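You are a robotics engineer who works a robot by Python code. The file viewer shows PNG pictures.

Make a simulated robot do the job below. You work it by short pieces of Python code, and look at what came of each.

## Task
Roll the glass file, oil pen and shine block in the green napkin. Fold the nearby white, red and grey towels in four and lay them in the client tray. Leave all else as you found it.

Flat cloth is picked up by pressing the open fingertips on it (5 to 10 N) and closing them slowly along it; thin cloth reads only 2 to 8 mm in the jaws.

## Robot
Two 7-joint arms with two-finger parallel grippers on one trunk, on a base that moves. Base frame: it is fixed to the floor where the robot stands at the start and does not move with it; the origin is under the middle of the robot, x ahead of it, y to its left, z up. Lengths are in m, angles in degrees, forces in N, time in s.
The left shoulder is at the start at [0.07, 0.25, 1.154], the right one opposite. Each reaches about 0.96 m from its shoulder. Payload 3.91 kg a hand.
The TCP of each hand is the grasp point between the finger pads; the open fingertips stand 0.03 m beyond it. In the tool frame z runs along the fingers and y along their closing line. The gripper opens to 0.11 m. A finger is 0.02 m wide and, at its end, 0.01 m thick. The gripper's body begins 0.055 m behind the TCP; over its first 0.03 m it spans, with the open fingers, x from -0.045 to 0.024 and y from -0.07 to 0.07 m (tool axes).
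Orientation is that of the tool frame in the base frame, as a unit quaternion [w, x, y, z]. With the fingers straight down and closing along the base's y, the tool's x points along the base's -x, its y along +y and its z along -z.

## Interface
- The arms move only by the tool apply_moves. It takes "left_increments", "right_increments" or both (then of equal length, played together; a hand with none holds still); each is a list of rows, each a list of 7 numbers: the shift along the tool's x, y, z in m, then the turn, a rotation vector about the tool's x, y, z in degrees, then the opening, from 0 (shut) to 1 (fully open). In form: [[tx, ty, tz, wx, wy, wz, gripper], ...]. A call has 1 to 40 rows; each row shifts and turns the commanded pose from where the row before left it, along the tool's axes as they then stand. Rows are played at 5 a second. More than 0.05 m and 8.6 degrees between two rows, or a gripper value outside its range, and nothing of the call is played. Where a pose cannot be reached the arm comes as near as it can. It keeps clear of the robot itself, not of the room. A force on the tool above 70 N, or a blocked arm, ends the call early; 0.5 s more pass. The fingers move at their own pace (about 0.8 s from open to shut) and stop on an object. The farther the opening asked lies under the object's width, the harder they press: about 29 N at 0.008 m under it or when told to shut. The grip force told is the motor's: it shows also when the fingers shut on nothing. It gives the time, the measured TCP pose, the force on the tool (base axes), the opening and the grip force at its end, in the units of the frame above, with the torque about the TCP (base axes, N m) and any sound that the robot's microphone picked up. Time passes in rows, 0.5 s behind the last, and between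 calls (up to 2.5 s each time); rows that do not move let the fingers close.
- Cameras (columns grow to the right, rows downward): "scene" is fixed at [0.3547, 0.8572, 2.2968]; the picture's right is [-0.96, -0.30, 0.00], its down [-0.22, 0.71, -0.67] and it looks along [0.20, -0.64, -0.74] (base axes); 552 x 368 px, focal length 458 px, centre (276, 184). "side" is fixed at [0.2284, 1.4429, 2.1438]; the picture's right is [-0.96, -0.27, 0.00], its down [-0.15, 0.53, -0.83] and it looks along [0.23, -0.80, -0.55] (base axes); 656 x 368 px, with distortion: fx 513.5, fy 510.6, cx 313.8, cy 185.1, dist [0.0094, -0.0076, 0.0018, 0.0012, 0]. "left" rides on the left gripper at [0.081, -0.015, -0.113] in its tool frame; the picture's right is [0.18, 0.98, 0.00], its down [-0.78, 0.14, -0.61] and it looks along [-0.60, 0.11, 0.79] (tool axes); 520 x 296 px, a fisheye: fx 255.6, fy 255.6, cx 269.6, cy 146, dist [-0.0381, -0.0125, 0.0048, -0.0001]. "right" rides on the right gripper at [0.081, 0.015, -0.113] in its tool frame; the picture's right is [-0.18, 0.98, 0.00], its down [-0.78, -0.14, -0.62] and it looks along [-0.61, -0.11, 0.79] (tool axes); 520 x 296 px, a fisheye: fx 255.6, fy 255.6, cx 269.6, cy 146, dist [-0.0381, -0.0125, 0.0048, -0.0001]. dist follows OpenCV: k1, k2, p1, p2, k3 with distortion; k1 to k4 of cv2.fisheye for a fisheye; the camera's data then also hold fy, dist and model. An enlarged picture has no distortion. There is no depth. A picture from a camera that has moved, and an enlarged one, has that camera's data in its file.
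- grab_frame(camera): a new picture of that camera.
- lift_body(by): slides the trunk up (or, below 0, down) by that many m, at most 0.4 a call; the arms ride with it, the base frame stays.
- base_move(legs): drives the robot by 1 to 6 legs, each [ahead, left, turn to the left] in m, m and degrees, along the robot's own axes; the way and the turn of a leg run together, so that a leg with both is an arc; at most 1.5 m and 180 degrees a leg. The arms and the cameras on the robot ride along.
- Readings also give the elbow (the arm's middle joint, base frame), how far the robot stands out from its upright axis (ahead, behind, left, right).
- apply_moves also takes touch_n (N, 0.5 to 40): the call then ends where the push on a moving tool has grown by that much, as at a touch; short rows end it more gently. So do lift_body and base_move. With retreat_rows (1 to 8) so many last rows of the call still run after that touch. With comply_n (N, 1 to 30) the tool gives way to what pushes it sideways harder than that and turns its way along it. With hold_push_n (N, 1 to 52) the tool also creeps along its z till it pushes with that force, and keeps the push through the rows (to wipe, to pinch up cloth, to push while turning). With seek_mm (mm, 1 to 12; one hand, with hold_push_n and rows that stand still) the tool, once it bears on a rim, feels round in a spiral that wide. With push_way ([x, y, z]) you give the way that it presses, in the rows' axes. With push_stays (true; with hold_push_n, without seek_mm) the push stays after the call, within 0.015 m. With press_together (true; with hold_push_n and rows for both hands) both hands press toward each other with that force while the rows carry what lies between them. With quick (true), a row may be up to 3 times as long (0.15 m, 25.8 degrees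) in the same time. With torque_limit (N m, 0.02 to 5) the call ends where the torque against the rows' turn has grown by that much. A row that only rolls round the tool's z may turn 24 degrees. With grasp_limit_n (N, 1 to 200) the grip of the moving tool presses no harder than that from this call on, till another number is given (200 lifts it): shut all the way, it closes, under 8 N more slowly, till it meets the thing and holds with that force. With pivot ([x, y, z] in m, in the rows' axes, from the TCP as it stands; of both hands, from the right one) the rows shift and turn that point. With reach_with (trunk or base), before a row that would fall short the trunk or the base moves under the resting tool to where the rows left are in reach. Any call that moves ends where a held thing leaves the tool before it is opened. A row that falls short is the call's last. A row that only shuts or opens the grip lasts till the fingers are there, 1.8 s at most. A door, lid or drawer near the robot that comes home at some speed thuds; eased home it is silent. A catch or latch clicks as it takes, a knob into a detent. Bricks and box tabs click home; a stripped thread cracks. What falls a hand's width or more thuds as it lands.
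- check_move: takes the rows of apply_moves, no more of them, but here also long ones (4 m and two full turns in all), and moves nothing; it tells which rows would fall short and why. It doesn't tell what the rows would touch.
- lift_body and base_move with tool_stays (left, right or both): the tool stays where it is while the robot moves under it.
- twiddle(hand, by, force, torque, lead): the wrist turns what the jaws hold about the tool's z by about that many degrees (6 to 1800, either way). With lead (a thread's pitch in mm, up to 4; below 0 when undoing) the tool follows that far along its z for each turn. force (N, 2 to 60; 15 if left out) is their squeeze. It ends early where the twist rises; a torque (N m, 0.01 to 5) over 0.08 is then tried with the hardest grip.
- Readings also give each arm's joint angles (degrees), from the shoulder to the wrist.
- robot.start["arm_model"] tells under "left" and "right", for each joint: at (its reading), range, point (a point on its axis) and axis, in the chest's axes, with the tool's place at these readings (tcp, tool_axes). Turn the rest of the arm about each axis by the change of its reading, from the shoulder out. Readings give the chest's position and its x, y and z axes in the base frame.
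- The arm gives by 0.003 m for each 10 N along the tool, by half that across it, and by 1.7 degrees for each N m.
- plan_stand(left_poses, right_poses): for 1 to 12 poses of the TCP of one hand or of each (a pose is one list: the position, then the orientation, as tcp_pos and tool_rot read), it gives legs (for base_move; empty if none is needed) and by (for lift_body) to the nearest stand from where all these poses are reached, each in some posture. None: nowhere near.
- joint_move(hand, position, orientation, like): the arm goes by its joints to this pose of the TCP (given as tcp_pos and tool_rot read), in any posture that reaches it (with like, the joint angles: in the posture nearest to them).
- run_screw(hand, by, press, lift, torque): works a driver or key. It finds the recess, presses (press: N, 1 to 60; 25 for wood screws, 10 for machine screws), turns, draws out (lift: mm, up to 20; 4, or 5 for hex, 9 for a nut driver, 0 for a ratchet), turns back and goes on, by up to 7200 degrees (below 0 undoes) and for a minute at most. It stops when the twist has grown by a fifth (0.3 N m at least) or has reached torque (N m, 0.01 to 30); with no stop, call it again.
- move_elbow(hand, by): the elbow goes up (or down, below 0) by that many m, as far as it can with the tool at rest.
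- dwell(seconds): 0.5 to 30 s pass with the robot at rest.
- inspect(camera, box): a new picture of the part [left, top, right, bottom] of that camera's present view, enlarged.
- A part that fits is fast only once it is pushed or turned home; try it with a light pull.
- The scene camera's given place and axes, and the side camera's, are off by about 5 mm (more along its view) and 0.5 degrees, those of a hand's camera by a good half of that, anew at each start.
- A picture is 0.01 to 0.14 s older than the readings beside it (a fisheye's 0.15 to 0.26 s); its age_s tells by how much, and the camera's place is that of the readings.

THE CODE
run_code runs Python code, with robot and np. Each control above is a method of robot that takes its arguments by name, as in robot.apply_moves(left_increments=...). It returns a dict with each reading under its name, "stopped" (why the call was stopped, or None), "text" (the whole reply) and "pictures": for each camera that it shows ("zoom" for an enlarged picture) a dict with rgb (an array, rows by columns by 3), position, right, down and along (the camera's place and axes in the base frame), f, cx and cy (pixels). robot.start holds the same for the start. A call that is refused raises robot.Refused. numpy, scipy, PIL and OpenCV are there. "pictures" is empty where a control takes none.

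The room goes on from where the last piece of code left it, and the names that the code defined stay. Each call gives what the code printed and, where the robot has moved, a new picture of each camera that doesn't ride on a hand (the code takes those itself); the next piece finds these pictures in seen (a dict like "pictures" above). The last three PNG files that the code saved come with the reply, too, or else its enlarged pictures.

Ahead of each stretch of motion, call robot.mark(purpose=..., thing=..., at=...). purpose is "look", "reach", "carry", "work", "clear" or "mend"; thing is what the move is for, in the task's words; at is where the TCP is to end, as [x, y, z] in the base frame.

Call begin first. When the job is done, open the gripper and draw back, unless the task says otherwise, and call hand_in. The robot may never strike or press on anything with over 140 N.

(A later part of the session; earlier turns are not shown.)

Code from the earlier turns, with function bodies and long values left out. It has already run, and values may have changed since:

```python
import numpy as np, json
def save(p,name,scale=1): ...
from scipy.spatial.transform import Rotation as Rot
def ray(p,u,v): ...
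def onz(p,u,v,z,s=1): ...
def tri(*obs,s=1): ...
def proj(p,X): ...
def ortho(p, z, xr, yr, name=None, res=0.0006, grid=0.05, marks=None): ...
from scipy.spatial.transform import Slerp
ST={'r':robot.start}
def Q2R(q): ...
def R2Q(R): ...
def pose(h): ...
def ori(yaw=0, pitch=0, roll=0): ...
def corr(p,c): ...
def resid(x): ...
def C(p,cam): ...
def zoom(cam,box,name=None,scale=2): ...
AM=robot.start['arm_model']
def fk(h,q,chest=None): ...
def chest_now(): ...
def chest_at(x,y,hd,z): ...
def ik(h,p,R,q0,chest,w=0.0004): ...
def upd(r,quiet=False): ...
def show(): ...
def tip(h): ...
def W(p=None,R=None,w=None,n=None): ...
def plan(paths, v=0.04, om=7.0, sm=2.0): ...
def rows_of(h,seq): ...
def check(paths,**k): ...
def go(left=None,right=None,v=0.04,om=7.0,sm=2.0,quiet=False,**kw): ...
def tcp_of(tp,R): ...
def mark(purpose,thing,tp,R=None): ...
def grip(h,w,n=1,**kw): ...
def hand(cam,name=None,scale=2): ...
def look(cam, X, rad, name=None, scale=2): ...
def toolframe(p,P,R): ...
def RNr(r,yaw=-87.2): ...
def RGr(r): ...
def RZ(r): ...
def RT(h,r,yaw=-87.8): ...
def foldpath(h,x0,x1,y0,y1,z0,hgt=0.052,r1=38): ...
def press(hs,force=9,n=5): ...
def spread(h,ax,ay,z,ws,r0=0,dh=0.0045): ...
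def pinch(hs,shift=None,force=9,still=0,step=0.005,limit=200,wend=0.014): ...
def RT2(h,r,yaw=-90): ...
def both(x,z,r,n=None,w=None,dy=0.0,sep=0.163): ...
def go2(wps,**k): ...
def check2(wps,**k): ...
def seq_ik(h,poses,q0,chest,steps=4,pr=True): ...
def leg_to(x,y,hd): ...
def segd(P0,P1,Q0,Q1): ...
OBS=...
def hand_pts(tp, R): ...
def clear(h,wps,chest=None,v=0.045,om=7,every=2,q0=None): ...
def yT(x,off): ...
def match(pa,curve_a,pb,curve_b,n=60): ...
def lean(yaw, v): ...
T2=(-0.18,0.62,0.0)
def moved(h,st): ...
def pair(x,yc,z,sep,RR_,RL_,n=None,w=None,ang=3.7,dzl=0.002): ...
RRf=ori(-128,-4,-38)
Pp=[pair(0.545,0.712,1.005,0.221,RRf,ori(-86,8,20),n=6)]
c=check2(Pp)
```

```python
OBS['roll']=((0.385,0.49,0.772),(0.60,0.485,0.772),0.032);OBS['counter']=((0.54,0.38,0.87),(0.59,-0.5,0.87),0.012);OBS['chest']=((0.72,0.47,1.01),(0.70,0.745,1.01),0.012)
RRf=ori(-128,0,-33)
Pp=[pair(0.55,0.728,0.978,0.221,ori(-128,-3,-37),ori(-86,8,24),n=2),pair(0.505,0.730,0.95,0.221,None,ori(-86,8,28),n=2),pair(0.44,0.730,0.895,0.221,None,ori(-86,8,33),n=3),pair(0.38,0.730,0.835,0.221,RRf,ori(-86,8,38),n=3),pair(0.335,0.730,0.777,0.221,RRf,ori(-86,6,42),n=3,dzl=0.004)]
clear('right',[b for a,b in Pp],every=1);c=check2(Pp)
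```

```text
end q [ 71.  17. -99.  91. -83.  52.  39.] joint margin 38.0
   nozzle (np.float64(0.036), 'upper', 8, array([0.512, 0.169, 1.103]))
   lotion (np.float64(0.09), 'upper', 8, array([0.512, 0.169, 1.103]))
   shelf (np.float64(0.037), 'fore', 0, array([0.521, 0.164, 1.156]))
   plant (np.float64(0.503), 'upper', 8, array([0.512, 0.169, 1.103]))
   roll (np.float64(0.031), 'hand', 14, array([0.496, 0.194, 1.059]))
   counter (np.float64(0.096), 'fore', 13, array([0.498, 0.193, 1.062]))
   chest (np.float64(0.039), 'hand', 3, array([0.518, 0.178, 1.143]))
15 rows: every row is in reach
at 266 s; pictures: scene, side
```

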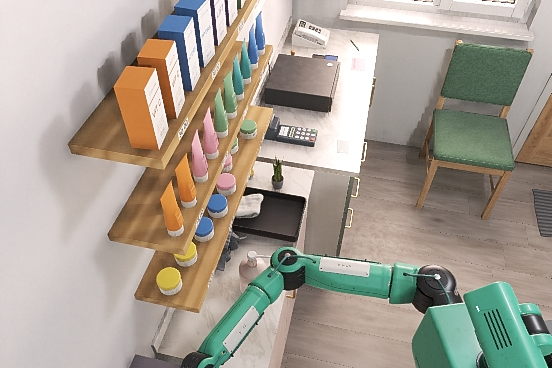

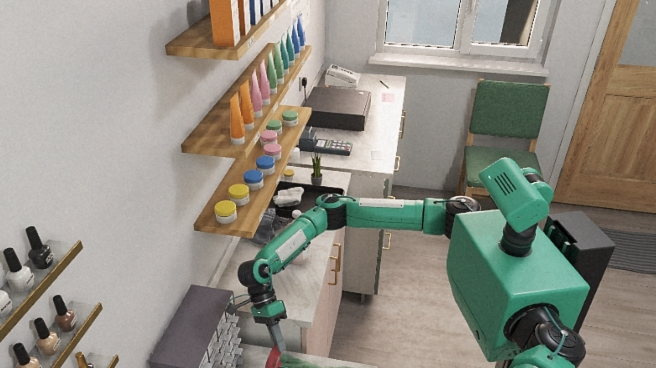

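```python
RRf=ori(-122,0,-33)
Pp=[pair(0.55,0.728,0.978,0.221,ori(-124,-2,-35),ori(-86,8,24),n=2),pair(0.505,0.730,0.95,0.221,ori(-120,0,-32),ori(-86,8,28),n=2),pair(0.44,0.730,0.895,0.221,None,ori(-86,8,33),n=3),pair(0.38,0.730,0.835,0.221,RRf,ori(-86,8,38),n=3),pair(0.335,0.730,0.777,0.221,RRf,ori(-86,6,42),n=3,dzl=0.004)]
clear('right',[b for a,b in Pp],every=1)
mark('work','red towel',Pp[-1][0]['p'],Pp[-1][0]['R'])
r=go2(Pp,sm=1.5)
pl_=hand('left','l.png');pr_=hand('right','r.png');zr=zoom('right',[100,0,400,80],'z1.png')
```

```text
end q [ 70.  16. -98.  88. -81.  57.  31.] joint margin 35.0
   nozzle (np.float64(0.053), 'upper', 0, array([0.521, 0.166, 1.157]))
   lotion (np.float64(0.097), 'upper', 10, array([0.504, 0.192, 1.084]))
   shelf (np.float64(0.037), 'fore', 0, array([0.521, 0.166, 1.157]))
   plant (np.float64(0.506), 'upper', 0, array([0.521, 0.166, 1.157]))
   roll (np.float64(0.034), 'hand', 14, array([0.493, 0.2  , 1.052]))
   counter (np.float64(0.09), 'fore', 14, array([0.493, 0.2  , 1.052]))
   chest (np.float64(0.043), 'hand', 3, array([0.515, 0.201, 1.152]))
t 269.1 stopped None base [-0.0489, 0.3225, 24.9] chest z 1.1914
left tip [0.3285 0.8398 0.7793] z [ 0.68 -0.03 -0.73] y [0.73 0.12 0.67] F [0.4, -0.2, 0.0] w 0.0029 gf 28.6 q [64.9, 69.8, -101.8, 114.5, 27.8, -27.3, -28.8] elb [-0.1209, 0.974, 1.122]
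right tip [0.3434 0.6187 0.7762] z [-0.46  0.29 -0.84] y [ 0.71 -0.45 -0.54] F [0.1, -0.2, 0.0] w 0.0035 gf 4.9 q [70.5, 16.3, -98.6, 88.5, -80.4, 55.8, 31.0] elb [0.492, 0.199, 1.0591]
  > left joints allow a turn about the tool's z of: [190.0, -300.0]
  > right joints allow a turn about the tool's z of: [190.0, -200.0]
at 269 s; pictures: scene, side, l.png, r.png, z1.png
```

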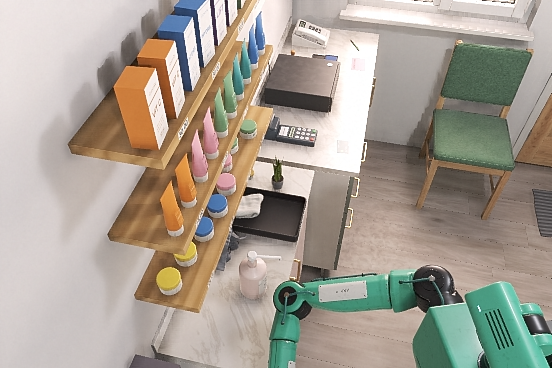

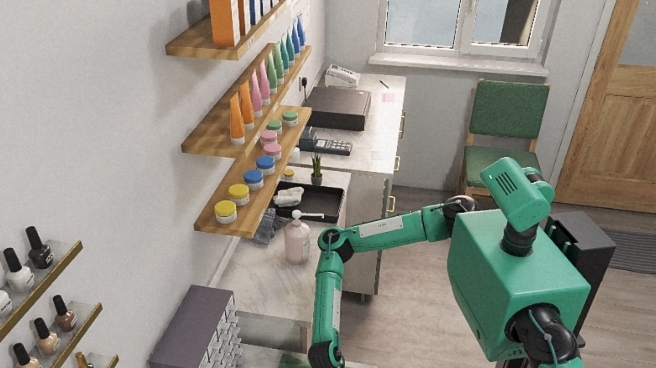

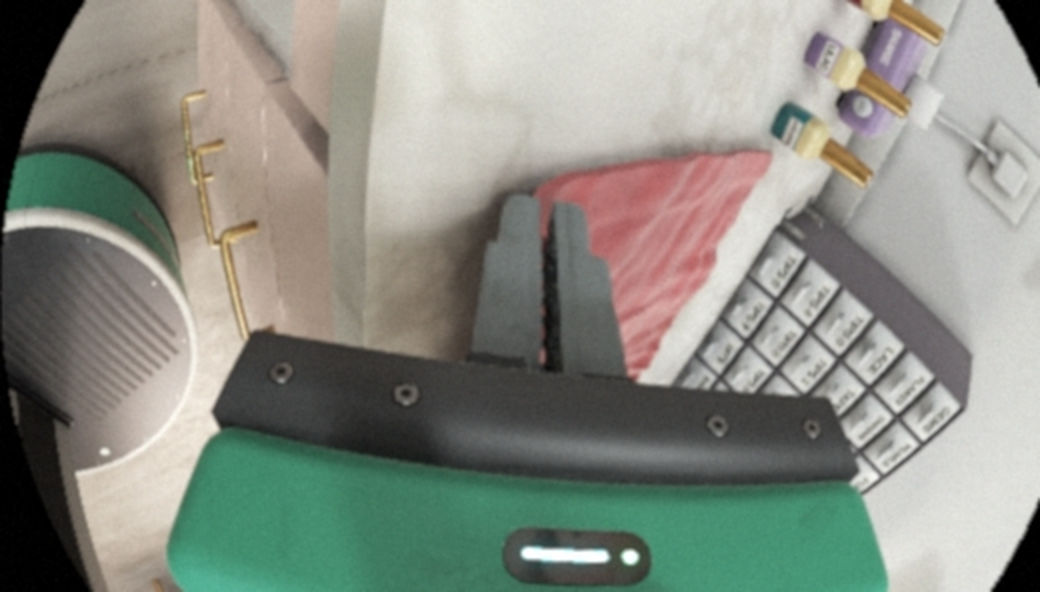

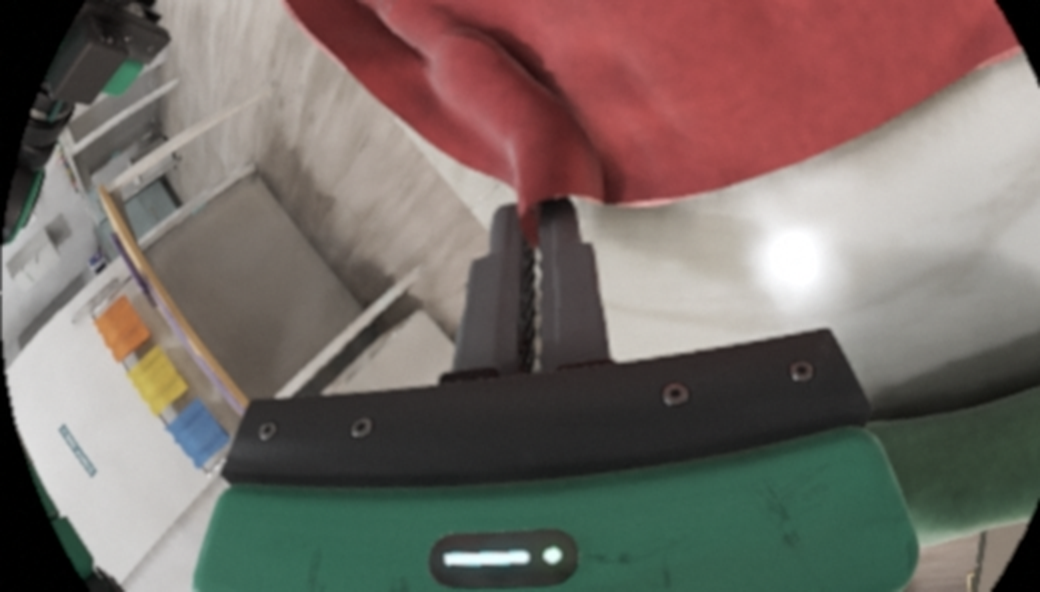

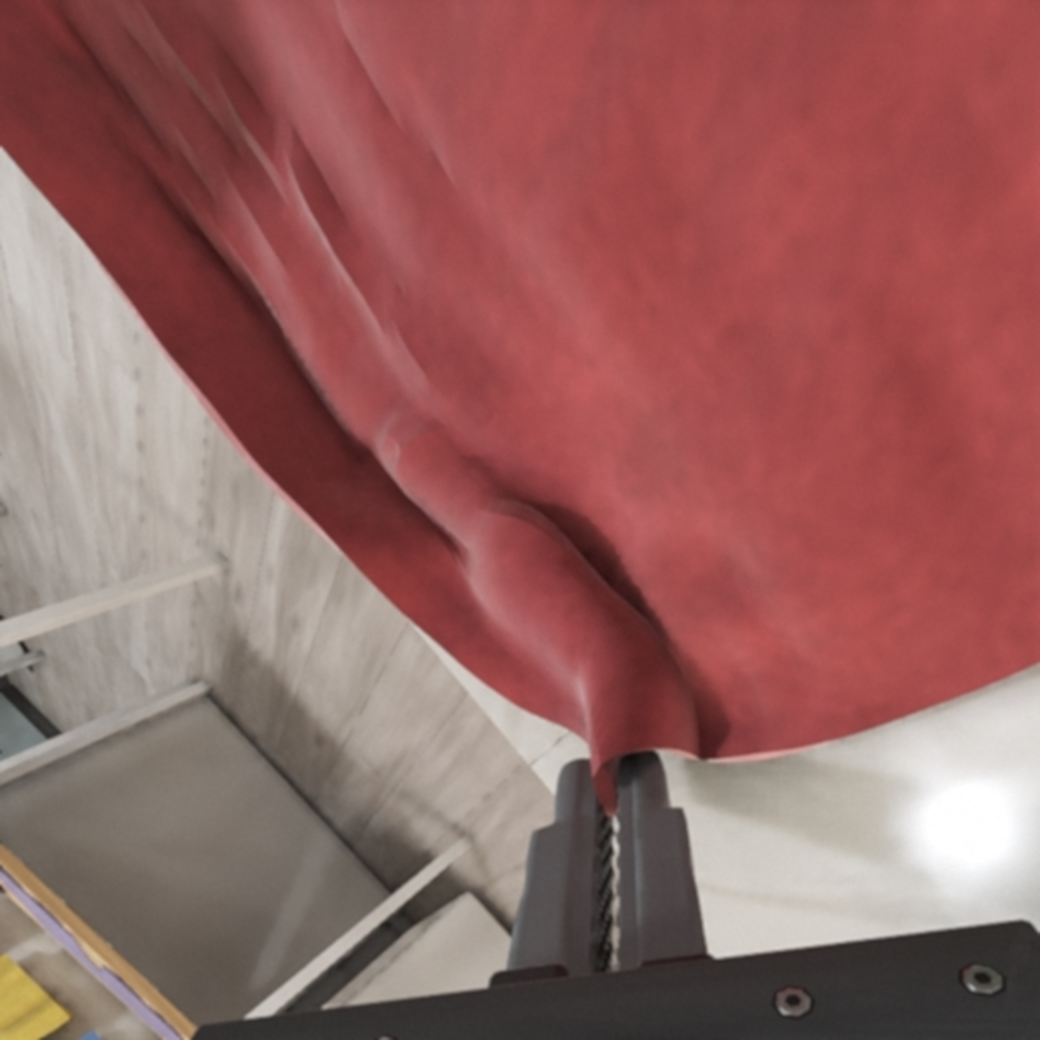

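```python
tl,tr=tip('left'),tip('right');Rl,Rr_=pose('left')[1],pose('right')[1]
L=[W(tl+[0,0,0.001],None,0.018,2.5),W(tl+[-0.03,0,0.012],None,0.02,2),W((0.31,0.83,0.85),ori(-80,4,25),0.04,3),W((0.37,0.82,0.92),ori(-65,4,5),0.06,4)]
Rr=[W(tr+[0,0,0.001],None,0.018,2.5),W(tr+[-0.018,-0.018,0.012],None,0.02,2),W((0.33,0.60,0.85),ori(-105,0,-15),0.04,3),W((0.36,0.58,0.92),ori(-75,-4,0),0.06,4)]
clear('right',Rr,every=1);c=check({'left':L,'right':Rr})
if 'every row' in c['text']:
    mark('clear','red towel',L[-1]['p'],L[-1]['R'])
    r=go(left=L,right=Rr,sm=1.2)
    pl_=hand('left','l.png');pr_=hand('right','r.png')
    ortho(pl_,0.766,(0.27,0.62),(0.55,0.90),'lo.png',res=0.0005)
```

```text
end q [  95.   13. -103.  105.  -89.   73.   12.] joint margin 34.0
   nozzle (np.float64(0.061), 'upper', 4, array([0.497, 0.192, 1.067]))
   lotion (np.float64(0.097), 'upper', 4, array([0.497, 0.192, 1.067]))
   shelf (np.float64(0.137), 'upper', 11, array([0.506, 0.241, 1.193]))
   plant (np.float64(0.527), 'upper', 4, array([0.497, 0.192, 1.067]))
   roll (np.float64(0.033), 'hand', 0, array([0.492, 0.201, 1.058]))
   counter (np.float64(0.09), 'fore', 0, array([0.492, 0.201, 1.058]))
   chest (np.float64(0.2), 'fore', 2, array([0.493, 0.201, 1.06 ]))
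15 rows: every row is in reach
t 277.6 stopped None base [-0.049, 0.3225, 24.9] chest z 1.1891
left tip [0.3707 0.8197 0.9209] z [ 0.11 -0.03 -0.99] y [0.9  0.43 0.09] F [0.6, -0.1, 0.1] w 0.0611 gf 0.1 q [93.6, 53.3, -101.7, 105.3, 88.0, -74.5, -37.6] elb [0.008, 0.969, 1.2008]
right tip [0.3595 0.5797 0.92  ] z [-0.02  0.07 -1.  ] y [0.96 0.26 0.  ] F [0.0, 0.0, -0.1] w 0.0585 gf 0.1 q [94.1, 13.1, -101.5, 105.7, -90.1, 74.8, 12.1] elb [0.5071, 0.2301, 1.2141]
  > left joints allow a turn about the tool's z of: [130.0, -210.0]
  > right joints allow a turn about the tool's z of: [160.0, -180.0]
at 278 s; pictures: scene, side, l.png, r.png, lo.png
```

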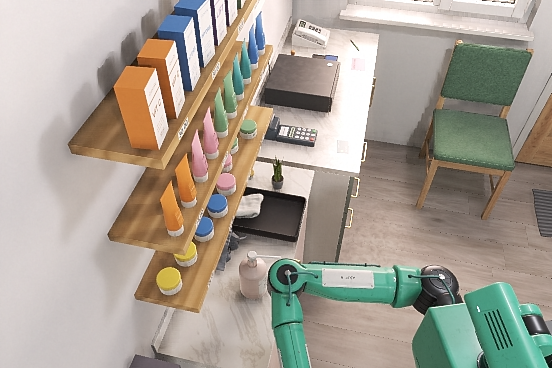

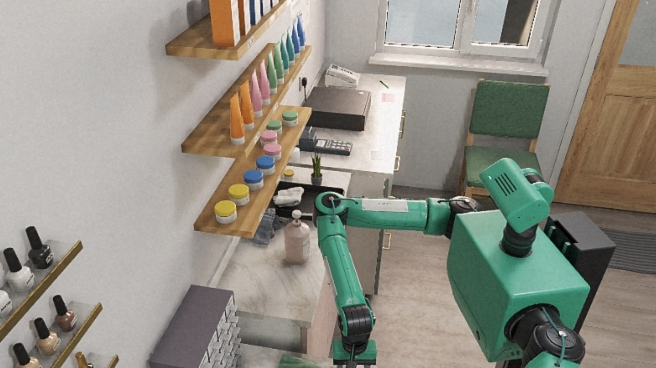

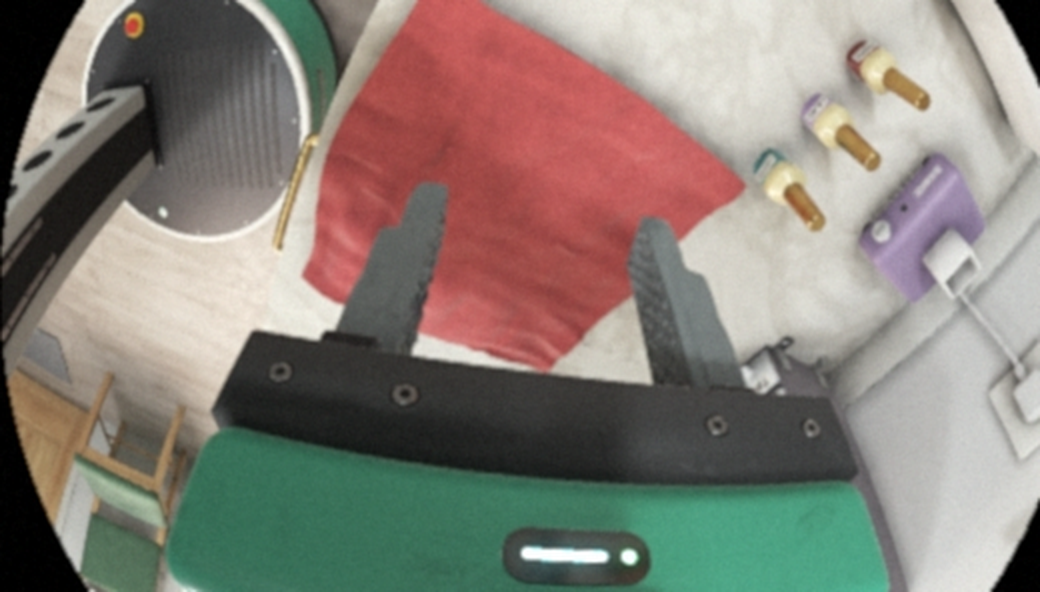

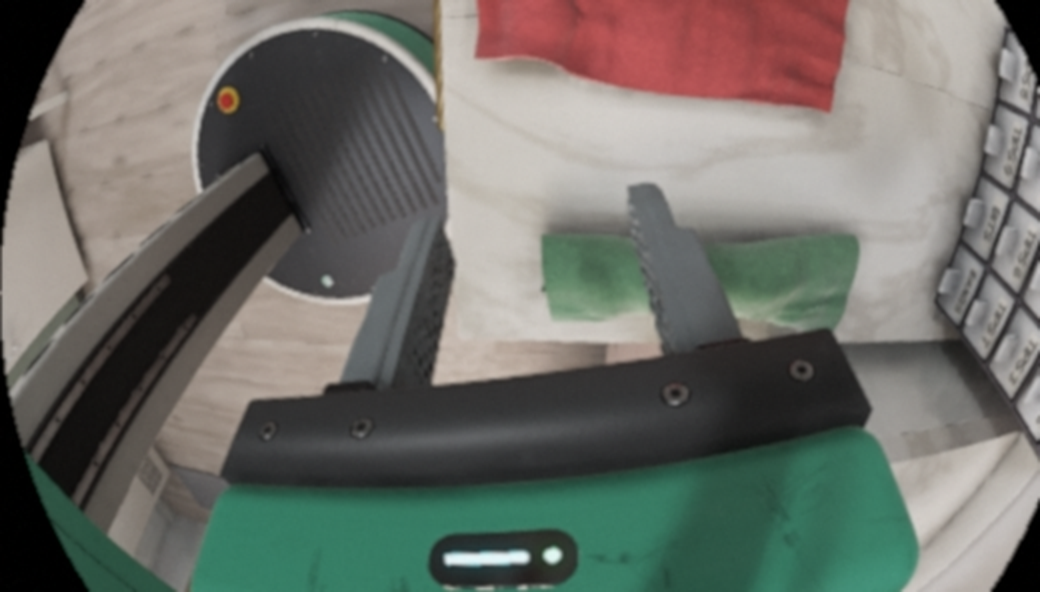

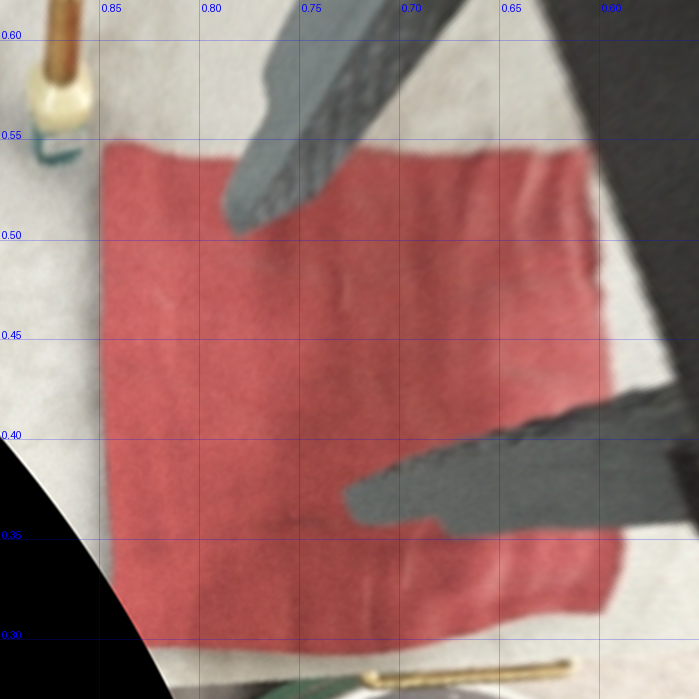

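```python
def margin(h,poses,q0,chest,steps=3):
    lo,hi=np.array(AM[h]['range']).T;q=np.array(q0,float);prev=None;m=99;err=0;out=[]
    for nm,tp,R in poses:
        tp=np.array(tp,float);ss=[1.0] if prev is None else np.linspace(0,1,steps+1)[1:]
        for s in ss:
            if prev is None: Ri,pi=R,tp
            else: Ri=Slerp([0,1],Rot.concatenate([prev[1],R]))(s);pi=prev[0]*(1-s)+tp*s
            q,e,a,el=ik(h,np.array(tcp_of(pi,Ri)),Ri,q,chest);err=max(err,e+a/500)
        mm=np.minimum(q-lo,hi-q);out.append('%s j%d:%d'%(nm,np.argmin(mm)+1,mm.min()));prev=(tp,R)
    return round(err,3),out
qR=ST['r']['right_joint angles'];qL=ST['r']['left_joint angles']
for st,cz in [((-0.15,0.66,0),1.19),((-0.15,0.68,-12),1.19),((-0.2,0.72,0),1.15),((-0.15,0.66,0),1.10),((-0.2,0.72,10),1.12)]:
    ch=chest_at(*st,cz);print(st,cz)
    print('  R',margin('right',[('s',*moved('right',st)),('pinch',(0.318,0.723,0.765),ori(0,6,0)),('up',(0.285,0.79,0.90),ori(4,6,10)),('lay',(0.285,0.68,0.78),ori(4,6,38)),('off',(0.24,0.66,0.83),ori(-40,6,35)),('grasp',(0.28,0.73,0.762),ori(-86,0,55)),('lift',(0.28,0.70,1.05),ori(-86,0,30))],qR,ch))
    print('  L',margin('left',[('s',*moved('left',st)),('pinch',(0.522,0.723,0.768),ori(0,-6,0)),('up',(0.49,0.80,0.90),ori(4,-6,10)),('lay',(0.49,0.693,0.783),ori(4,-4,35))],qL,ch))
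```

```text
(-0.15, 0.66, 0) 1.19
  R (0, ['s j2:35', 'pinch j2:27', 'up j2:27', 'lay j4:29', 'off j5:7', 'grasp j5:1', 'lift j6:16'])
  L (0, ['s j4:40', 'pinch j2:36', 'up j6:26', 'lay j2:15'])
(-0.15, 0.68, -12) 1.19
  R (0, ['s j2:35', 'pinch j2:17', 'up j2:18', 'lay j3:35', 'off j5:12', 'grasp j5:0', 'lift j4:22'])
  L (0, ['s j4:40', 'pinch j6:42', 'up j6:26', 'lay j6:17'])
(-0.2, 0.72, 0) 1.15
  R (0, ['s j2:36', 'pinch j3:32', 'up j4:36', 'lay j4:31', 'off j4:8', 'grasp j5:3', 'lift j4:18'])
  L (0.01, ['s j6:37', 'pinch j2:22', 'up j6:22', 'lay j2:0'])
(-0.15, 0.66, 0) 1.1
  R (0, ['s j6:34', 'pinch j2:31', 'up j2:29', 'lay j4:22', 'off j4:3', 'grasp j5:0', 'lift j6:0'])
  L (0, ['s j6:32', 'pinch j6:35', 'up j6:21', 'lay j6:13'])
(-0.2, 0.72, 10) 1.12
  R (0.004, ['s j6:35', 'pinch j3:32', 'up j4:28', 'lay j4:21', 'off j3:0', 'grasp j5:2', 'lift j4:12'])
  L (0.055, ['s j6:34', 'pinch j2:0', 'up j6:14', 'lay j2:0'])
at 278 s; pictures: none, as the robot has not moved
```

```python
st=ST['r']['robot x, y, heading'];ch=chest_now()
RP=[('s',tip('right'),pose('right')[1]),('pinch',(0.522,0.723,0.765),ori(0,5,0)),('up',(0.487,0.79,0.90),ori(4,5,12)),('lay',(0.492,0.675,0.78),ori(4,5,38))]
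LP=[('s',tip('left'),pose('left')[1]),('pinch',(0.318,0.723,0.768),ori(0,8,0)),('up',(0.283,0.777,0.90),ori(4,8,10)),('lay',(0.288,0.662,0.783),ori(4,8,35)),('off',(0.24,0.65,0.83),ori(-35,10,25)),('pre',(0.21,0.715,0.775),ori(-86,0,68)),('grasp',(0.28,0.72,0.762),ori(-86,0,70)),('lift',(0.30,0.68,1.05),ori(-86,0,35))]
seq_ik('right',RP,qR,ch);seq_ik('left',LP,qL,ch)
zl=look('left',(0.40,0.80,0.766),0.12,'z1.png')
ortho(pr_,0.763,(0.27,0.62),(0.40,0.75),'ro.png',res=0.0005)
for u,v in ((745,187),(548,372),(302,277)): print(onz(pl_,u,v,0.766,2))
for u,v in ((476,58),(830,110)): print(onz(pr_,u,v,0.763,2))
```

```text
s          [  94   13 -102  105  -90   75   12] 0.0 0.0 [0.508 0.232 1.212]
  pinch      [  78  -12 -108   41  -92   70  -99] 0.0 0.0 [0.421 0.381 1.102]
  up         [  88  -11 -100   52  -89   69  -96] 0.0 0.0 [0.435 0.379 1.171]
  lay        [  74   18 -103   85 -114   34  -84] 0.0 0.0 [0.502 0.19  1.077]
  s          [  93   53 -102  105   88  -74  -38] 0.0 0.0 [0.011 0.97  1.2  ]
  pinch      [  74   49 -103  114   63  -66   47] 0.0 0.0 [0.027 0.957 1.108]
  up         [  87   58 -100  126   69  -83   50] 0.0 0.0 [-0.021  0.976  1.175]
  lay        [  74   25 -112  118   49 -107   82] 0.0 0.0 [0.165 0.87  1.078]
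  off        [  84   40 -121  141   35  -86   53] 0.0 0.0 [0.09  0.937 1.147]
  pre        [  71   59 -147  130  -56  -71   35] 0.0 0.0 [-0.057  0.972  1.102]
  grasp      [  72   52 -142  122  -50  -69   38] 0.0 0.0 [-0.005  0.962  1.093]
  lift       [  45   36  -28  143   54 -115  -45] 0.0 0.0 [0.035 0.89  0.966]
[0.5482 0.8466 0.766 ]
[0.5471 0.6069 0.766 ]
[0.3142 0.5982 0.766 ]
[0.3164 0.6091 0.763 ]
[0.5491 0.6125 0.763 ]
at 278 s; pictures: z1.png, ro.png
```

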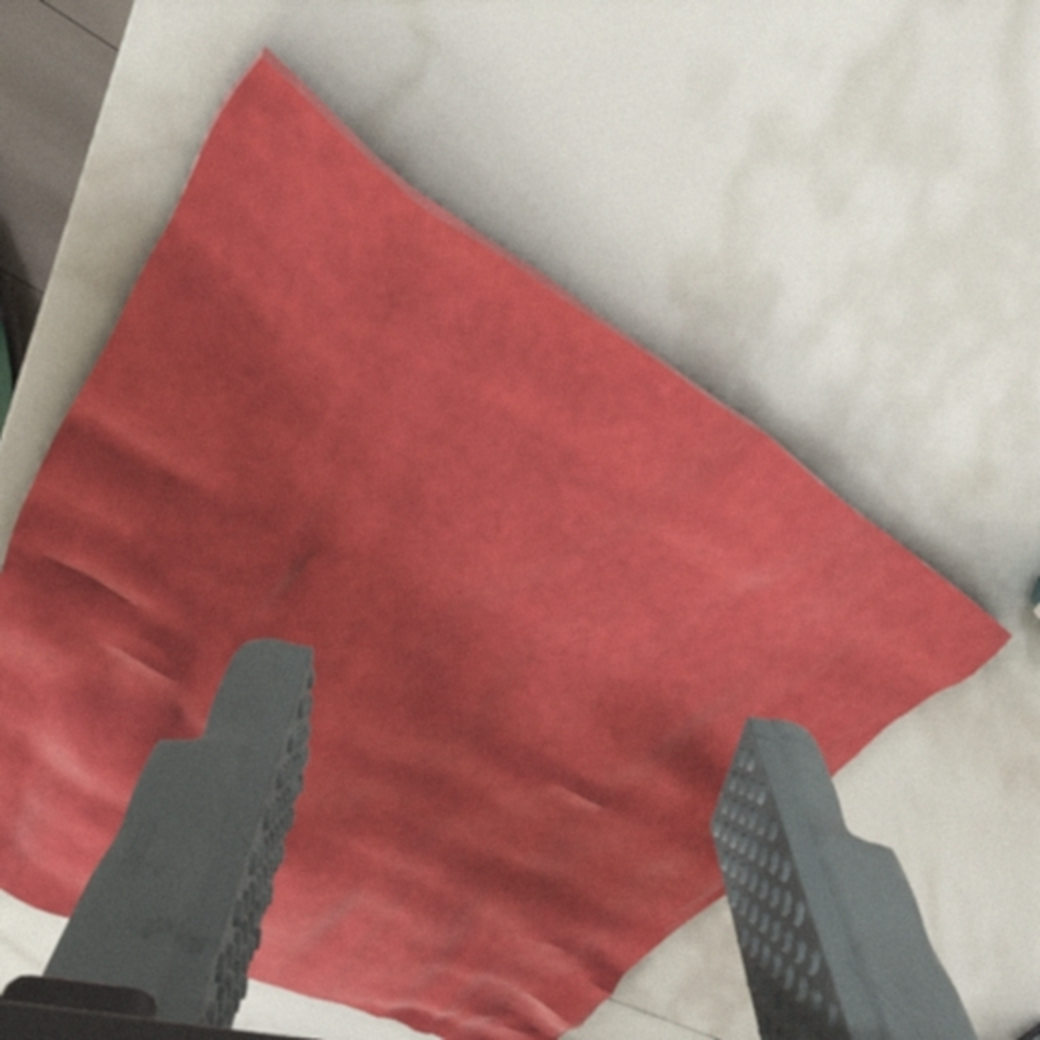

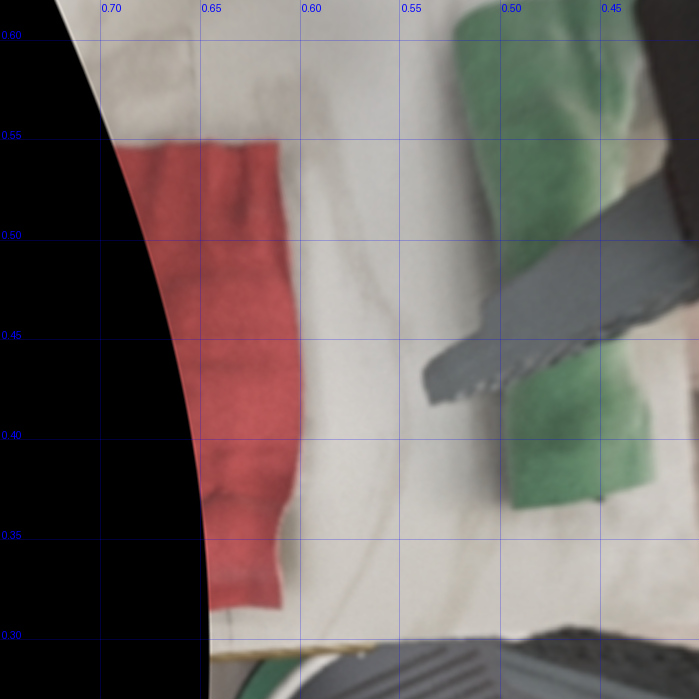

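```python
def hh(L,Rr,v=0.04,om=7,sm=2):
    pl=plan({'left':L,'right':Rr},v,om,sm);best=(9,0)
    for i,((p,R,g),(q,S,k)) in enumerate(zip(pl['left'],pl['right'])):
        A=hand_pts(p+R.apply([0,0,.03]),R);B=hand_pts(q+S.apply([0,0,.03]),S)
        d=min(np.linalg.norm(a-b)-ra-rb for a,ra in A for b,rb in B);best=min(best,(round(d,3),i))
    print('hand-hand clearance',best)
RLp=ori(0,10,0);RRp=ori(0,4,0)
L=[W((0.32,0.81,0.89),ori(-40,8,2),0.055),W((0.314,0.745,0.83),ori(-8,10,0),0.048),W((0.315,0.723,0.79),RLp,0.048,2),W((0.316,0.723,0.775),n=1.5)]
Rr=[W((0.47,0.62,0.89),ori(-42,0,0),0.055),W((0.52,0.705,0.83),ori(-8,4,0),0.048),W((0.522,0.725,0.787),RRp,0.048,2),W((0.522,0.725,0.772),n=1.5)]
hh(L,Rr);clear('right',Rr);c=check({'left':L,'right':Rr})
if 'every row' in c['text']:
    mark('reach','red towel',L[-1]['p'],RLp)
    r=go(left=L,right=Rr,sm=1.5)
    pl_=hand('left','l.png');pr_=hand('right','r.png')
```

```text
hand-hand clearance (np.float64(0.055), 15)
end q [  78.  -12. -105.   41.  -92.   72. -100.] joint margin 11.0
   nozzle (np.float64(0.14), 'upper', 0, array([0.508, 0.232, 1.211]))
   lotion (np.float64(0.189), 'upper', 4, array([0.504, 0.251, 1.194]))
   shelf (np.float64(0.138), 'upper', 2, array([0.507, 0.239, 1.204]))
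   plant (np.float64(0.585), 'upper', 0, array([0.508, 0.232, 1.211]))
   roll (np.float64(0.132), 'hand', 2, array([0.507, 0.239, 1.204]))
   counter (np.float64(0.183), 'fore', 15, array([0.42 , 0.382, 1.102]))
   chest (np.float64(0.128), 'hand', 10, array([0.456, 0.346, 1.144]))
16 rows: every row is in reach
t 281.0 stopped None base [-0.049, 0.3225, 24.9] chest z 1.1896
left tip [0.3162 0.7235 0.775 ] z [ 0.17 -0.   -0.99] y [ 0.  1. -0.] F [0.7, -0.2, 0.2] w 0.0491 gf 0.1 q [76.1, 50.2, -105.4, 116.7, 61.5, -64.6, 49.0] elb [0.0211, 0.9591, 1.12]
right tip [0.5225 0.7263 0.7715] z [ 0.07 -0.   -1.  ] y [ 0.  1. -0.] F [0.1, 0.1, 0.0] w 0.0485 gf 0.0 q [78.4, -12.0, -106.6, 41.1, -91.1, 71.5, -99.2] elb [0.42, 0.3812, 1.1061]
  > left joints allow a turn about the tool's z of: [230.0, -130.0]
  > right joints allow a turn about the tool's z of: [270.0, -70.0]
at 281 s; pictures: scene, side, l.png, r.png
```

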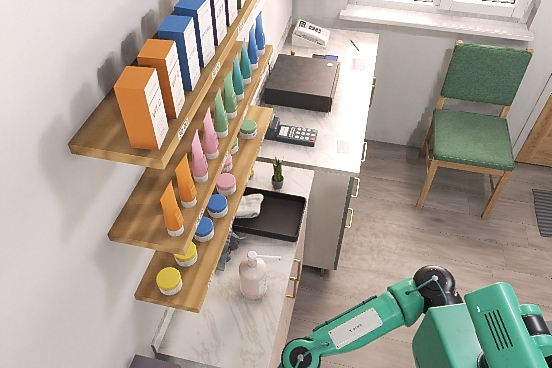

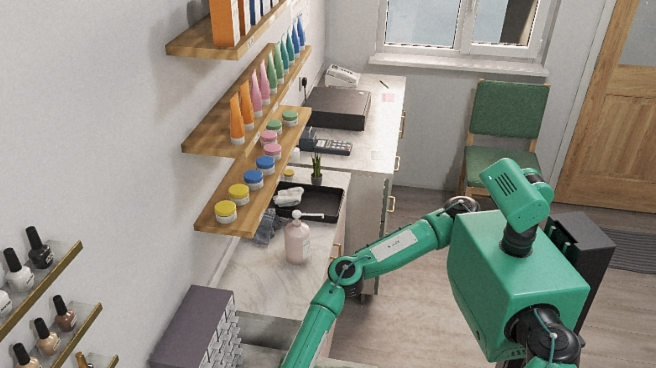

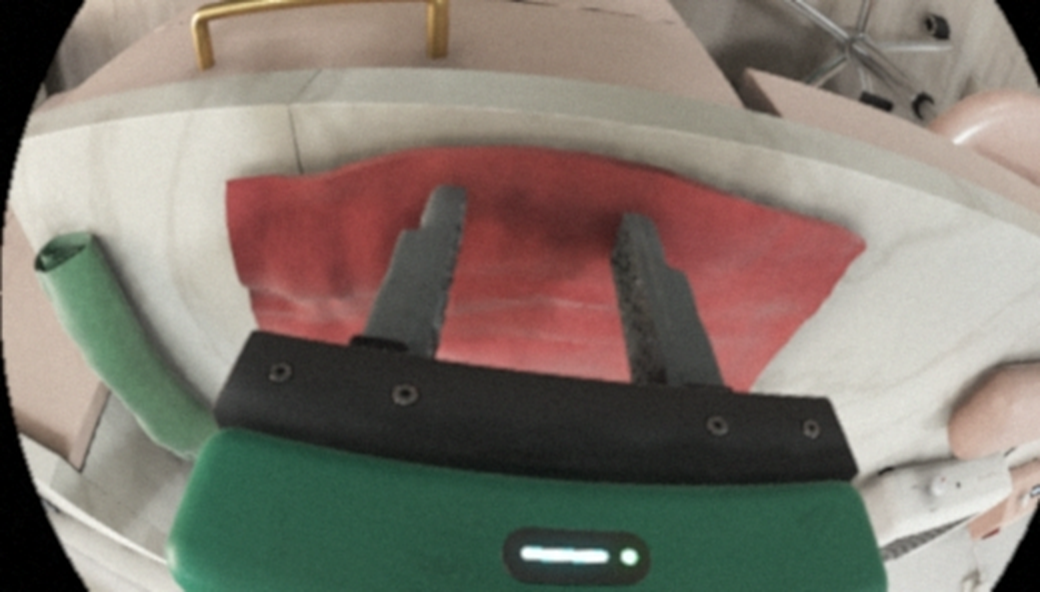

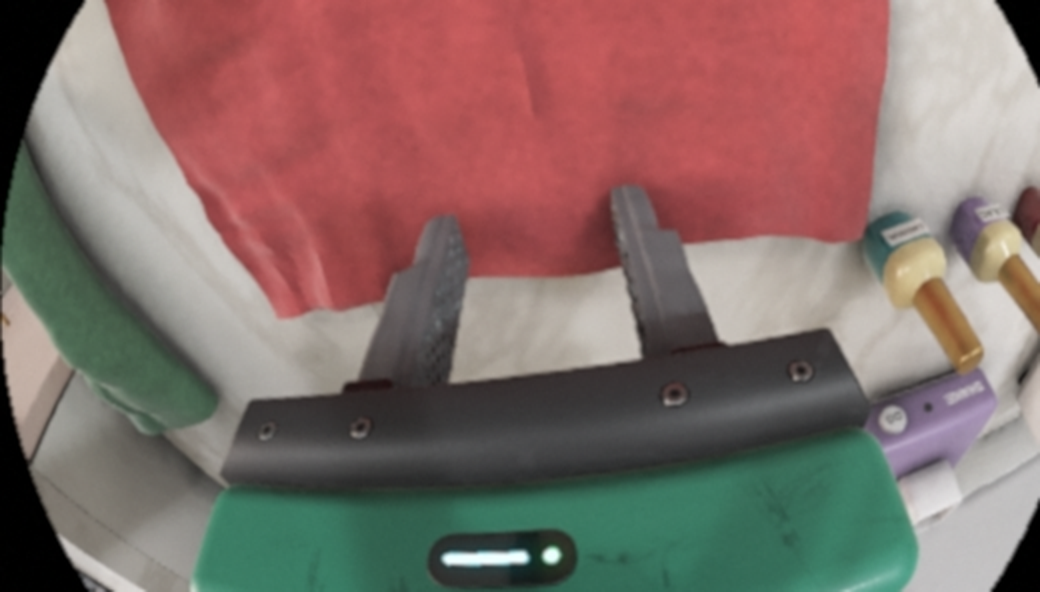

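```python
a,b=onz(pl_,228,182,0.767,2),onz(pl_,865,245,0.767,2);print('near',a,b,(a+b)/2)
a,b=onz(pr_,280,318,0.763,2),onz(pr_,862,243,0.763,2);print('far',a,b,(a+b)/2)
mark('work','red towel',(0.316,0.723,0.768),RLp)
b=press(['left','right'],9,5)
```

```text
near [0.3227 0.6051 0.767 ] [0.3033 0.8544 0.767 ] [0.313  0.7297 0.767 ]
far [0.552  0.6047 0.763 ] [0.557  0.8553 0.763 ] [0.5545 0.73   0.763 ]
left tip [0.3171 0.7236 0.7687] F [ 0.1551  0.681  -8.6494] T [-0.059   0.0901  0.0099] bears at y=0.0045 of +-0.0272
right tip [0.5229 0.7257 0.7646] F [-0.2636 -0.8391 -9.7014] T [ 0.0587  0.0597 -0.0243] bears at y=-0.0035 of +-0.0282
at 282 s; pictures: scene, side
```

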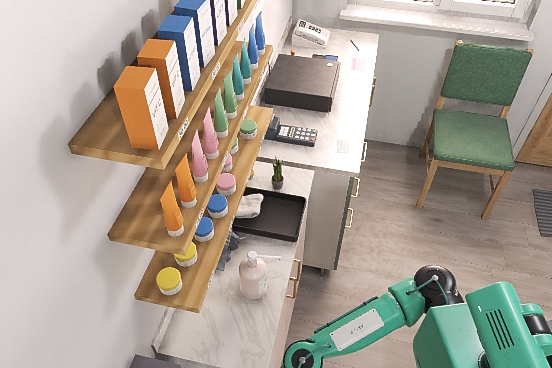

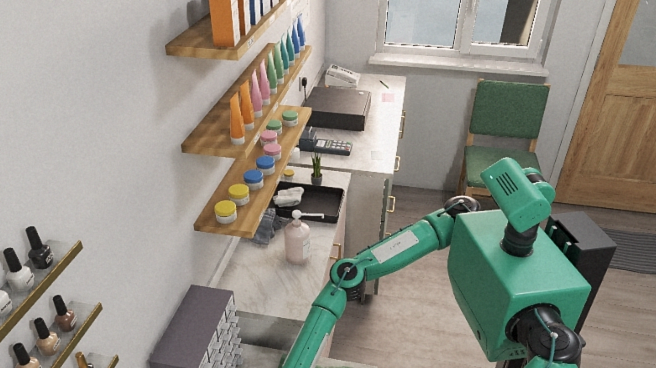

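```python
r=pinch(['left','right'],force=9,step=0.006,wend=0.018)
pl_=hand('left','l.png');pr_=hand('right','r.png')
```

```text
t 289.7 stopped None base [-0.049, 0.3225, 24.9] chest z 1.1897
left tip [0.3177 0.724  0.7688] z [ 0.18  0.   -0.98] y [0. 1. 0.] F [0.7, 1.7, 8.8] w 0.0081 gf 4.1 q [75.2, 49.7, -105.3, 115.8, 60.5, -64.2, 48.9] elb [0.0221, 0.9569, 1.1149]
right tip [0.5235 0.7264 0.7645] z [ 0.07  0.   -1.  ] y [0. 1. 0.] F [-1.4, 0.4, 11.0] w 0.0088 gf 4.3 q [77.5, -12.4, -106.7, 39.6, -91.4, 70.6, -100.0] elb [0.417, 0.3819, 1.1009]
  > left joints allow a turn about the tool's z of: [240.0, -130.0]
  > right joints allow a turn about the tool's z of: [270.0, -70.0]
at 290 s; pictures: scene, side, l.png, r.png
```

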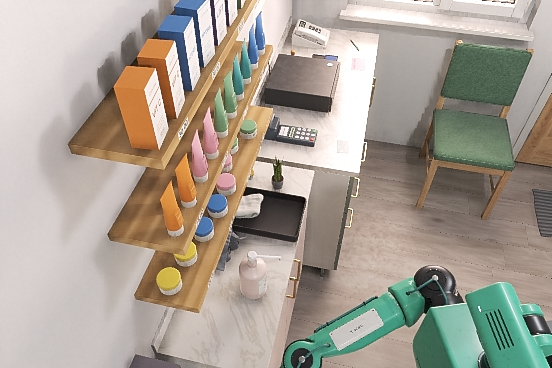

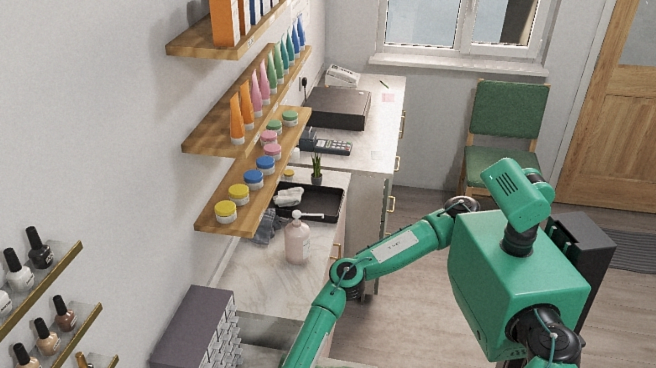

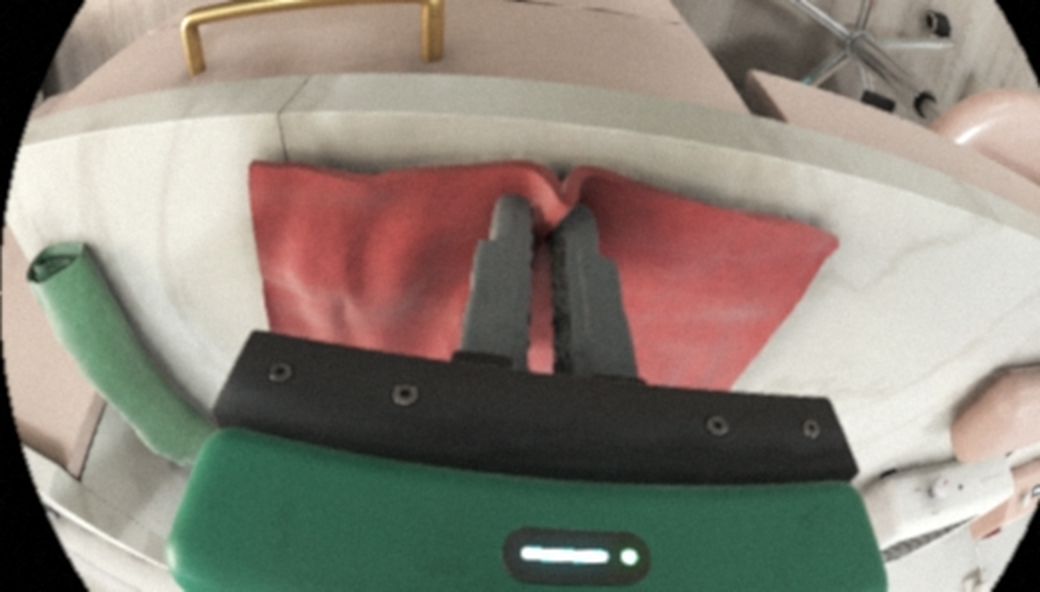

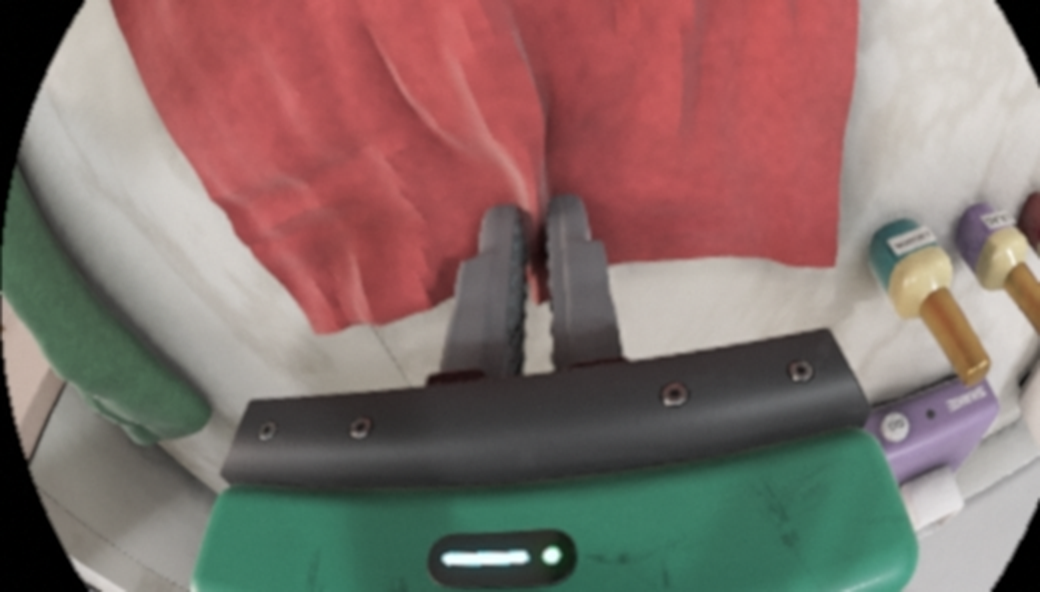

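```python
def pairx(xl,y,z,sep,rl,rr,n=None,w=None,ang=3.7,pl=10,pr=4):
    d=np.array([np.cos(np.radians(ang)),np.sin(np.radians(ang)),0])*sep
    return (W((xl,y,z+0.003),ori(ang,pl,rl),w,n),W(np.array([xl,y,z])+d,ori(ang,pr,rr),w,n))
up=[pairx(0.316,0.725,0.80,0.206,0,0,2,ang=0.7),pairx(0.295,0.765,0.865,0.208,4,6,3,ang=2),pairx(0.272,0.815,0.897,0.209,8,14,2.5)]
down=[pairx(0.272,0.815,0.876,0.209,10,17,1.5),pairx(0.273,0.785,0.862,0.209,16,22,2),pairx(0.274,0.75,0.835,0.209,23,28,2),pairx(0.275,0.72,0.803,0.209,30,34,2),pairx(0.276,0.695,0.779,0.209,35,38,2)]
c=check2(up+down);clear('right',[b for a,b in up+down]);clear('left',[a for a,b in up+down])
if 'every row' in c['text']:
    mark('work','red towel',up[-1][0]['p'],up[-1][0]['R'])
    r=go2(up)
    pl_=hand('left','l.png');pr_=hand('right','r.png')
```

```text
19 rows: every row is in reach
end q [  73.   13. -102.   79. -111.   34.  -86.] joint margin 6.0
   nozzle (np.float64(0.095), 'upper', 18, array([0.492, 0.222, 1.073]))
   lotion (np.float64(0.121), 'upper', 18, array([0.492, 0.222, 1.073]))
   shelf (np.float64(0.174), 'upper', 14, array([0.483, 0.277, 1.106]))
   plant (np.float64(0.562), 'upper', 18, array([0.492, 0.222, 1.073]))
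   roll (np.float64(0.086), 'hand', 18, array([0.492, 0.222, 1.073]))
   counter (np.float64(0.088), 'fore', 18, array([0.492, 0.222, 1.073]))
   chest (np.float64(0.134), 'fore', 0, array([0.415, 0.385, 1.102]))
end q [  74.   31. -113.  121.   44. -105.   80.] joint margin 10.0
   nozzle (np.float64(0.535), 'fore', 18, array([0.133, 0.895, 1.083]))
   lotion (np.float64(0.531), 'fore', 18, array([0.133, 0.895, 1.083]))
   shelf (np.float64(0.483), 'fore', 18, array([0.133, 0.895, 1.083]))
   plant (np.float64(0.983), 'fore', 18, array([0.133, 0.895, 1.083]))
   roll (np.float64(0.108), 'hand', 18, array([0.133, 0.895, 1.083]))
   counter (np.float64(0.283), 'hand', 18, array([0.133, 0.895, 1.083]))
   chest (np.float64(0.354), 'hand', 2, array([0.014, 0.964, 1.132]))
t 292.3 stopped None base [-0.0489, 0.3225, 24.9] chest z 1.1899
left tip [0.2717 0.8152 0.8963] z [ 0.16  0.14 -0.98] y [-0.09  0.99  0.13] F [0.5, 0.2, -0.4] w 0.0043 gf 27.3 q [87.6, 64.6, -100.4, 125.5, 69.2, -78.4, 43.6] elb [-0.07, 0.9808, 1.179]
right tip [0.4806 0.8286 0.8918] z [ 0.05  0.24 -0.97] y [-0.08  0.97  0.24] F [-0.1, 0.1, -0.1] w 0.0043 gf 25.2 q [85.6, -16.7, -98.5, 41.4, -88.9, 67.5, -100.5] elb [0.4041, 0.4092, 1.1582]
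  > left joints allow a turn about the tool's z of: [220.0, -130.0]
  > right joints allow a turn about the tool's z of: [270.0, -70.0]
at 293 s; pictures: scene, side, l.png, r.png
```

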